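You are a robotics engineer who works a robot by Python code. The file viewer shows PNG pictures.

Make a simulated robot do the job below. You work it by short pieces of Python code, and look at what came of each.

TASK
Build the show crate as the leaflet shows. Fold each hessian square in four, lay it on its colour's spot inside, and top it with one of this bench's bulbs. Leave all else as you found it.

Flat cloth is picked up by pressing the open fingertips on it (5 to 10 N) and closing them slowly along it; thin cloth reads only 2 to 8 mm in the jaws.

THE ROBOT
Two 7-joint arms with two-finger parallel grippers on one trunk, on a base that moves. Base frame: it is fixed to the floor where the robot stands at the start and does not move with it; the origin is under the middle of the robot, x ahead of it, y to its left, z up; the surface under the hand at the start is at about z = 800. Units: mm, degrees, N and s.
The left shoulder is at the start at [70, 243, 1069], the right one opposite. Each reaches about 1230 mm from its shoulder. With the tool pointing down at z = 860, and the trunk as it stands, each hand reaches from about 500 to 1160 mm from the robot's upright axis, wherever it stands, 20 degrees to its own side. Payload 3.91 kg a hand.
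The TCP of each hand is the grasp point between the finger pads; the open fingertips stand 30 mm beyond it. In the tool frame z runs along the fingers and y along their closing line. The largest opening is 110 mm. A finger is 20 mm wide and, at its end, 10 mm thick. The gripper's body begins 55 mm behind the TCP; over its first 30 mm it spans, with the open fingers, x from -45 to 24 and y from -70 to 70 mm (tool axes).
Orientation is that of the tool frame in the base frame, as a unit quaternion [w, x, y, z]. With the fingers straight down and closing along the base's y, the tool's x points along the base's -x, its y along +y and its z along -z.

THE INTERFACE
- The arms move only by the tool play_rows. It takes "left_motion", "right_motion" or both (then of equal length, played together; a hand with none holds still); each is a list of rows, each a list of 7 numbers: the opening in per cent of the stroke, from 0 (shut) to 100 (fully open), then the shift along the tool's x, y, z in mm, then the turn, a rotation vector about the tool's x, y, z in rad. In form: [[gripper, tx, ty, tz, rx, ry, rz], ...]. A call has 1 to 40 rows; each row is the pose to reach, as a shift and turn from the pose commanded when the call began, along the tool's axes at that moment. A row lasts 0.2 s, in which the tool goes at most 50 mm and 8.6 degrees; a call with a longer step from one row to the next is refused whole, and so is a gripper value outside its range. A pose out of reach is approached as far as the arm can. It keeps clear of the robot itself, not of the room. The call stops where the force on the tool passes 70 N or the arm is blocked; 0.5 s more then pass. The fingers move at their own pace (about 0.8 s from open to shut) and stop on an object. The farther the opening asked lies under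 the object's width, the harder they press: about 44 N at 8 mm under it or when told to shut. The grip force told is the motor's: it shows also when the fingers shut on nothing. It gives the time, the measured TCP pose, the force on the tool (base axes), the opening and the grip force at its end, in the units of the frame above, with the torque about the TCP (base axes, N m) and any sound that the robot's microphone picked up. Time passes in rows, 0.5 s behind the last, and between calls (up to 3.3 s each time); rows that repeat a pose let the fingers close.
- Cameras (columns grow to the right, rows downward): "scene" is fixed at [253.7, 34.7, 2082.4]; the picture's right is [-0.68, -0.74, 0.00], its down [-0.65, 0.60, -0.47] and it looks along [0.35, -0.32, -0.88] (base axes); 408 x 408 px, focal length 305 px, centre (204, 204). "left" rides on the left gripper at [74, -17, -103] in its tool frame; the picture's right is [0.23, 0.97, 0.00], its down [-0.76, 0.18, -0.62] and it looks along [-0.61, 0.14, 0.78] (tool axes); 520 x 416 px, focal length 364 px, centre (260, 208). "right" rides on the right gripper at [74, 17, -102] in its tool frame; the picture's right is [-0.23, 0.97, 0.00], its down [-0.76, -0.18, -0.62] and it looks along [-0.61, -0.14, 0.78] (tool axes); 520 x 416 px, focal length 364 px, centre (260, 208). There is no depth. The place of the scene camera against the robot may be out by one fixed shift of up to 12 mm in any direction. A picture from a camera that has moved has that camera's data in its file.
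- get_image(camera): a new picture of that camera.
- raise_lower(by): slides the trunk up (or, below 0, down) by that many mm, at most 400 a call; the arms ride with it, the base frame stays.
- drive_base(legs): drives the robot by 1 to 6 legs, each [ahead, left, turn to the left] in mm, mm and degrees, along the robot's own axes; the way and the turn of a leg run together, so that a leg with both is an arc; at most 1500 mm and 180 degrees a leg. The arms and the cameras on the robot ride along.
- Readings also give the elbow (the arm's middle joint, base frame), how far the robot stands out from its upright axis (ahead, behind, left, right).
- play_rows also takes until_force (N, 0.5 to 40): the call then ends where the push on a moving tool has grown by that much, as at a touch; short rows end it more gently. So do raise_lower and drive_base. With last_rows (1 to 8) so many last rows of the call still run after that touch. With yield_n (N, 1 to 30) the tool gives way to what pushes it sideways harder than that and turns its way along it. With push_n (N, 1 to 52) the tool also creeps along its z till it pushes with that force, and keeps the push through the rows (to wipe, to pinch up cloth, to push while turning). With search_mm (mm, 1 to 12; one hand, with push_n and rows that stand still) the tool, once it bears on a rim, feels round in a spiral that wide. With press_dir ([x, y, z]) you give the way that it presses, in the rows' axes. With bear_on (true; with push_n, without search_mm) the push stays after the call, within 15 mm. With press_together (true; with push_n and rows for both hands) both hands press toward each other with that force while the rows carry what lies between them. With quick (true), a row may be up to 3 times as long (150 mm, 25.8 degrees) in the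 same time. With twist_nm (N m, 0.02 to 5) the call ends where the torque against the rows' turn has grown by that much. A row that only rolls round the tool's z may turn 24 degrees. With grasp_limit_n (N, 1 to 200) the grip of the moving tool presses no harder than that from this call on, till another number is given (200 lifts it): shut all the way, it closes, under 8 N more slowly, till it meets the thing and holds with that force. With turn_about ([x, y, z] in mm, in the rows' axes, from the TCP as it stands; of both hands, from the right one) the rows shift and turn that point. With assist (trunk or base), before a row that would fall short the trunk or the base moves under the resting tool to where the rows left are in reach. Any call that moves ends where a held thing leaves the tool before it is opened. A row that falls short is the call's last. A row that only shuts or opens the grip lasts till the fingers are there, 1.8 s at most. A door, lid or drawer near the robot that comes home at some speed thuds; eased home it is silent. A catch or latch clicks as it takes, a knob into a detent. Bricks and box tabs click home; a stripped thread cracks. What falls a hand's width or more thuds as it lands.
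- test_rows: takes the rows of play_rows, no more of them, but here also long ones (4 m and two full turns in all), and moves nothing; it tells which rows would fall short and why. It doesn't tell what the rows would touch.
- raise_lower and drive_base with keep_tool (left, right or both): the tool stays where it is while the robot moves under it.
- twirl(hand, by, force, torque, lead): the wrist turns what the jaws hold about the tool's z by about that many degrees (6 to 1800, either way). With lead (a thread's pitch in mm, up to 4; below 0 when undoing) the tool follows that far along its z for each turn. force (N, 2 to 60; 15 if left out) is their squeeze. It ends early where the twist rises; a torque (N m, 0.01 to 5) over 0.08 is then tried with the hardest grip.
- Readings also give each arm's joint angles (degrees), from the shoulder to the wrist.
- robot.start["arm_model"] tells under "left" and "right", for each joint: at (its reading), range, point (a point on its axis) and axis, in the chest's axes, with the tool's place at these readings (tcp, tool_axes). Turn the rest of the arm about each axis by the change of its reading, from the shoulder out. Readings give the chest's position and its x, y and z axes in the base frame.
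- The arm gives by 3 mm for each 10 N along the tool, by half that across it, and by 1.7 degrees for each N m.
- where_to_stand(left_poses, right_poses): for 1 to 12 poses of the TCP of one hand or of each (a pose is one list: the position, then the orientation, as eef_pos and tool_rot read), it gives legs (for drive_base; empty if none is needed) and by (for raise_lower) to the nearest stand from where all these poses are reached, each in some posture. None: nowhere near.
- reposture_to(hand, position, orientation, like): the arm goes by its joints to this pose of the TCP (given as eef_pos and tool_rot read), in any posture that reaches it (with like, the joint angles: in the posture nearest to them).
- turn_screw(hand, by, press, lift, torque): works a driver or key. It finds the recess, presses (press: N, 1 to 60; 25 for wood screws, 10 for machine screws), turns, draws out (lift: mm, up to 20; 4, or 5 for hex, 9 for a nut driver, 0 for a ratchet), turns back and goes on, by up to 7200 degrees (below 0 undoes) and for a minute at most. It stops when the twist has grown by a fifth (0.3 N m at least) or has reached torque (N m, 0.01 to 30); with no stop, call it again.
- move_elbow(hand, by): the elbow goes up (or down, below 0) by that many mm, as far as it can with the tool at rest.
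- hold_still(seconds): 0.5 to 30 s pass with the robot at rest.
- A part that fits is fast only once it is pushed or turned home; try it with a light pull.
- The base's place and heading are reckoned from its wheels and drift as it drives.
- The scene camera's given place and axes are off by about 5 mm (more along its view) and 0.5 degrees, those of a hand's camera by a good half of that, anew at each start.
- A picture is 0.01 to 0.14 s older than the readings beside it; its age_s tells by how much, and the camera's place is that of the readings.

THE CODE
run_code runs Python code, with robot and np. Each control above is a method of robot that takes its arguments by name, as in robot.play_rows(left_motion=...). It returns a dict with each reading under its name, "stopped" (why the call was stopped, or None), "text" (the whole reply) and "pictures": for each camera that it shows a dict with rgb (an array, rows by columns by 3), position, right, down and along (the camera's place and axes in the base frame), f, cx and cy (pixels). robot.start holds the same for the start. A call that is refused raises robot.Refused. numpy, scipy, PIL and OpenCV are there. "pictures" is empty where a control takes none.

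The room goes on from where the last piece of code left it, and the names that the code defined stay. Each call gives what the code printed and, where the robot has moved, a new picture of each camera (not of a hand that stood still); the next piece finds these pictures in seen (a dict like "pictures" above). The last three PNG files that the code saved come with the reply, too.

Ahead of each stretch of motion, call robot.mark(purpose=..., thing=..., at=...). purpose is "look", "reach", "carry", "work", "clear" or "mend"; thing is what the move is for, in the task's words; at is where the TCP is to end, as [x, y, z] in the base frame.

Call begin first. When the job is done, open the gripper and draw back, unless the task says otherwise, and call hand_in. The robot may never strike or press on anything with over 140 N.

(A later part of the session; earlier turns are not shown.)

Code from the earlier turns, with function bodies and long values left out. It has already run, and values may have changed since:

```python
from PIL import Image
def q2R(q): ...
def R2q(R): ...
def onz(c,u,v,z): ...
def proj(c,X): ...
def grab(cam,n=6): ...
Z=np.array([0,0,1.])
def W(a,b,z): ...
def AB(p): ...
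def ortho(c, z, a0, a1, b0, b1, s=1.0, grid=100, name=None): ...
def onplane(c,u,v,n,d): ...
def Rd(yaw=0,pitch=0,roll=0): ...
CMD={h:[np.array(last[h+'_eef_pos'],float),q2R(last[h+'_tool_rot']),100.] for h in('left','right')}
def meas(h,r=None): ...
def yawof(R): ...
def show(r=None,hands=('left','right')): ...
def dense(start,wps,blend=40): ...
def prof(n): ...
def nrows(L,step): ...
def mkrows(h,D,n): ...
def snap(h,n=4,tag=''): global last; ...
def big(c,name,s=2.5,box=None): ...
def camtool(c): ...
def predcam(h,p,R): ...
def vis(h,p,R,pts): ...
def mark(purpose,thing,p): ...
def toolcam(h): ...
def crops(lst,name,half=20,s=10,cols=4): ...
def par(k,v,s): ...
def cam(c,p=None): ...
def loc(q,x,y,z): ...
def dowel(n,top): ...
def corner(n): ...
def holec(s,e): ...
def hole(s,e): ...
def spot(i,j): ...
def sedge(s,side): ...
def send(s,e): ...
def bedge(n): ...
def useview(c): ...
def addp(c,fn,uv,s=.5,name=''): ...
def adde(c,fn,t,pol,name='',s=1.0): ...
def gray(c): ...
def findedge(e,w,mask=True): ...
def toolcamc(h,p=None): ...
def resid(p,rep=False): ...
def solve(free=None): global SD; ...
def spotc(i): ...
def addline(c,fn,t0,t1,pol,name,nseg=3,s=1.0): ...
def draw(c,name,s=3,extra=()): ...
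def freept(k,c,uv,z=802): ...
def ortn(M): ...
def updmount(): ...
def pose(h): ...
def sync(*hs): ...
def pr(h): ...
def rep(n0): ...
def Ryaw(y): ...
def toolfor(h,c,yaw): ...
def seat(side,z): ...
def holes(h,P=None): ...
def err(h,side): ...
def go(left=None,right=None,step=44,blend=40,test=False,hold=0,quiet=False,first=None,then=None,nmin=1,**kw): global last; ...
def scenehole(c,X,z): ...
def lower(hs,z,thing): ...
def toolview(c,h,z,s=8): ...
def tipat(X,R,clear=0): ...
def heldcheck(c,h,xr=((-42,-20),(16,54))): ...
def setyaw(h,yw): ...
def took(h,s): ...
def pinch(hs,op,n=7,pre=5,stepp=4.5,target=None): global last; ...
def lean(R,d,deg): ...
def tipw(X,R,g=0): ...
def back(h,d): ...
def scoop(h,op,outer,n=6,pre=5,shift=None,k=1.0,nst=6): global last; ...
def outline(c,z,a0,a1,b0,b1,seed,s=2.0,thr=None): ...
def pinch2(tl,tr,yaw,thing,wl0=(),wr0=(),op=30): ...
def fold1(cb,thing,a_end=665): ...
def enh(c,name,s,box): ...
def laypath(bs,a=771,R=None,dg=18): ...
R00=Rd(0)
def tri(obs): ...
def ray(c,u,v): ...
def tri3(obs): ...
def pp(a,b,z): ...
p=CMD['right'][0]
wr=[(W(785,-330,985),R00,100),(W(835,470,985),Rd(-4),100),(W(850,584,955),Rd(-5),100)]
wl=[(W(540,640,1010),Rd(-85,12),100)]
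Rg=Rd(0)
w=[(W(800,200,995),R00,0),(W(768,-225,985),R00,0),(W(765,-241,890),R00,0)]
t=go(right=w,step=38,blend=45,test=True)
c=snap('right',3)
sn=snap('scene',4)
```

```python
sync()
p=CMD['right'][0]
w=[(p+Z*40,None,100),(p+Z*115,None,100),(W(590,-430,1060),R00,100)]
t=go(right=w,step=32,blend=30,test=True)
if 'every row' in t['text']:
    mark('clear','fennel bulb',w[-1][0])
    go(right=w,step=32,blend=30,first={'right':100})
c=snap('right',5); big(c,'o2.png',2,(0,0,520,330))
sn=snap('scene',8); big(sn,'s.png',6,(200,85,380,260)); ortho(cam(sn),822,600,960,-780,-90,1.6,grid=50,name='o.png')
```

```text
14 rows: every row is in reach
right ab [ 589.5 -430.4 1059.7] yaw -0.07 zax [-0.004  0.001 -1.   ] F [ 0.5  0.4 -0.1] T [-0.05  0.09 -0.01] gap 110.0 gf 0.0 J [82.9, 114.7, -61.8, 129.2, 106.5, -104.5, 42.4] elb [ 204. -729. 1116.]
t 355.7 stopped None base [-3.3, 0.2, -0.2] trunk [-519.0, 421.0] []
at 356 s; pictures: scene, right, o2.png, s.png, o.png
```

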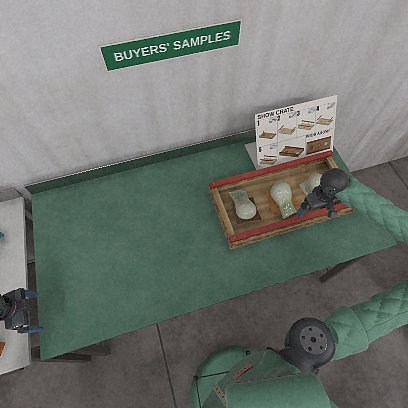

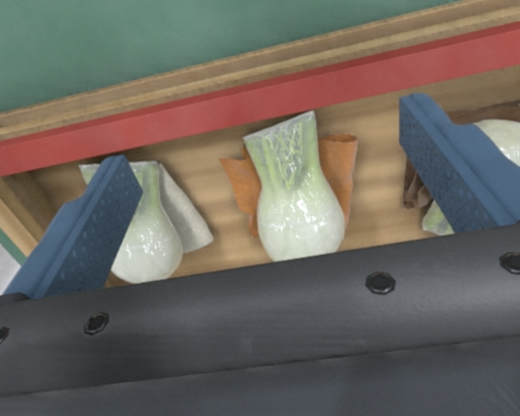

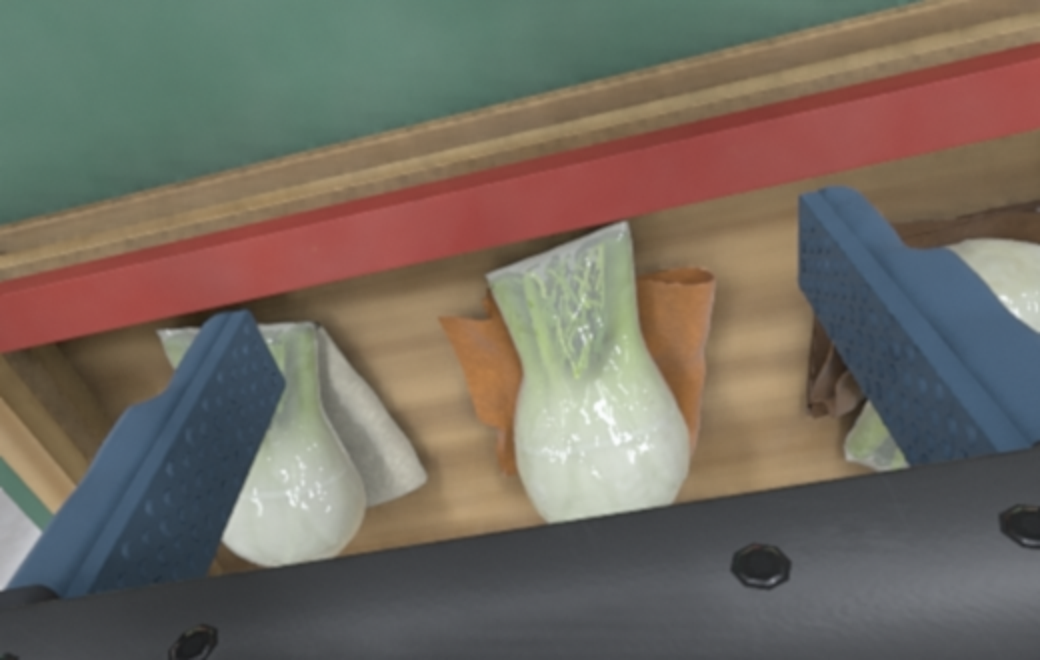

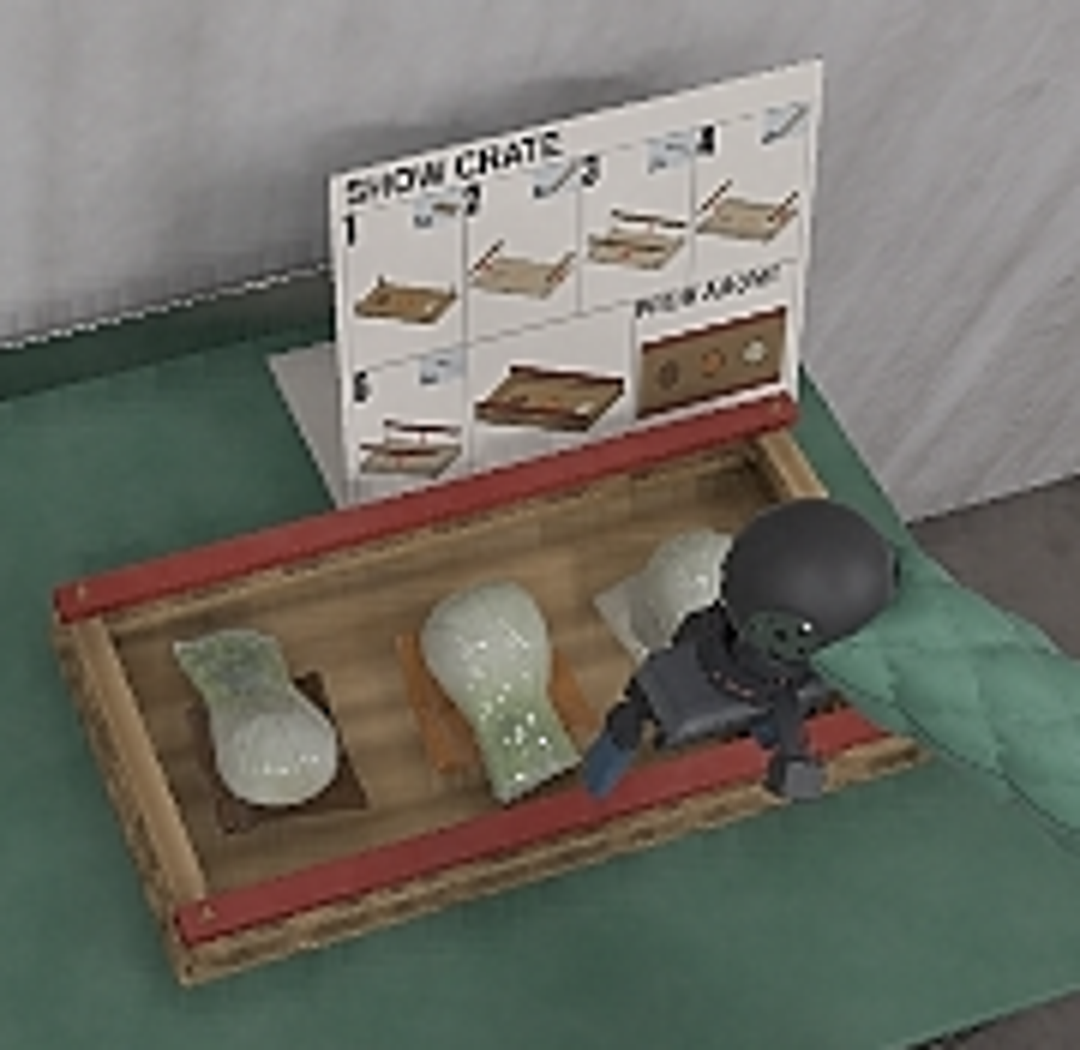

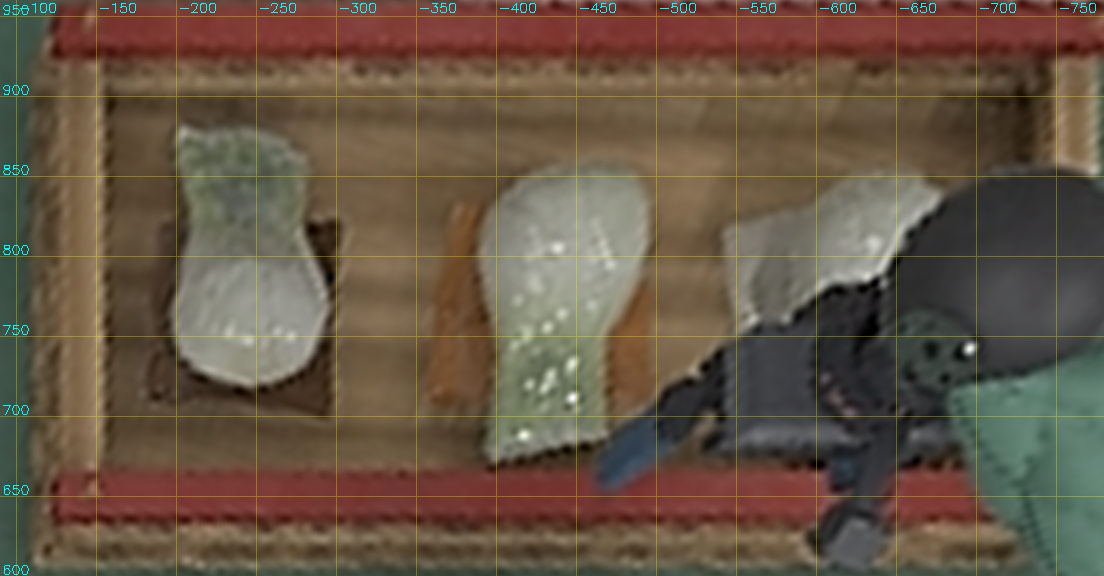

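```python
s0=robot.start['pictures']['scene']['rgb']; s1=snap('scene',4)['rgb']
im=np.hstack([s0,s1]); Image.fromarray(im).resize((1632,816),Image.BICUBIC).save('s.png')
```

```text
at 356 s; pictures: s.png
```

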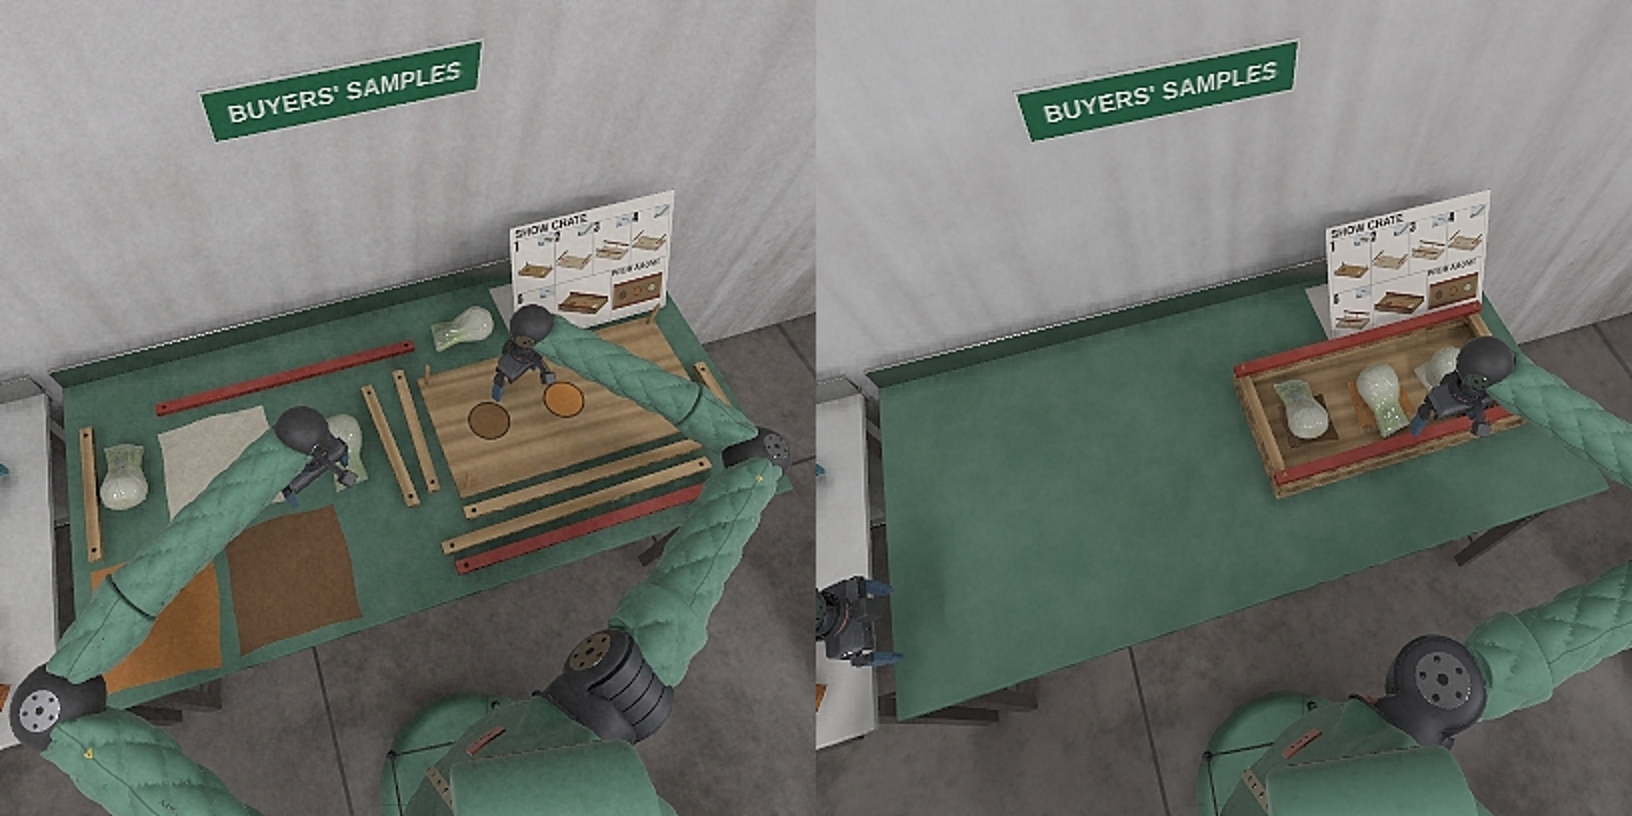

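Request:
hand_in()

```text
Handed in.
```

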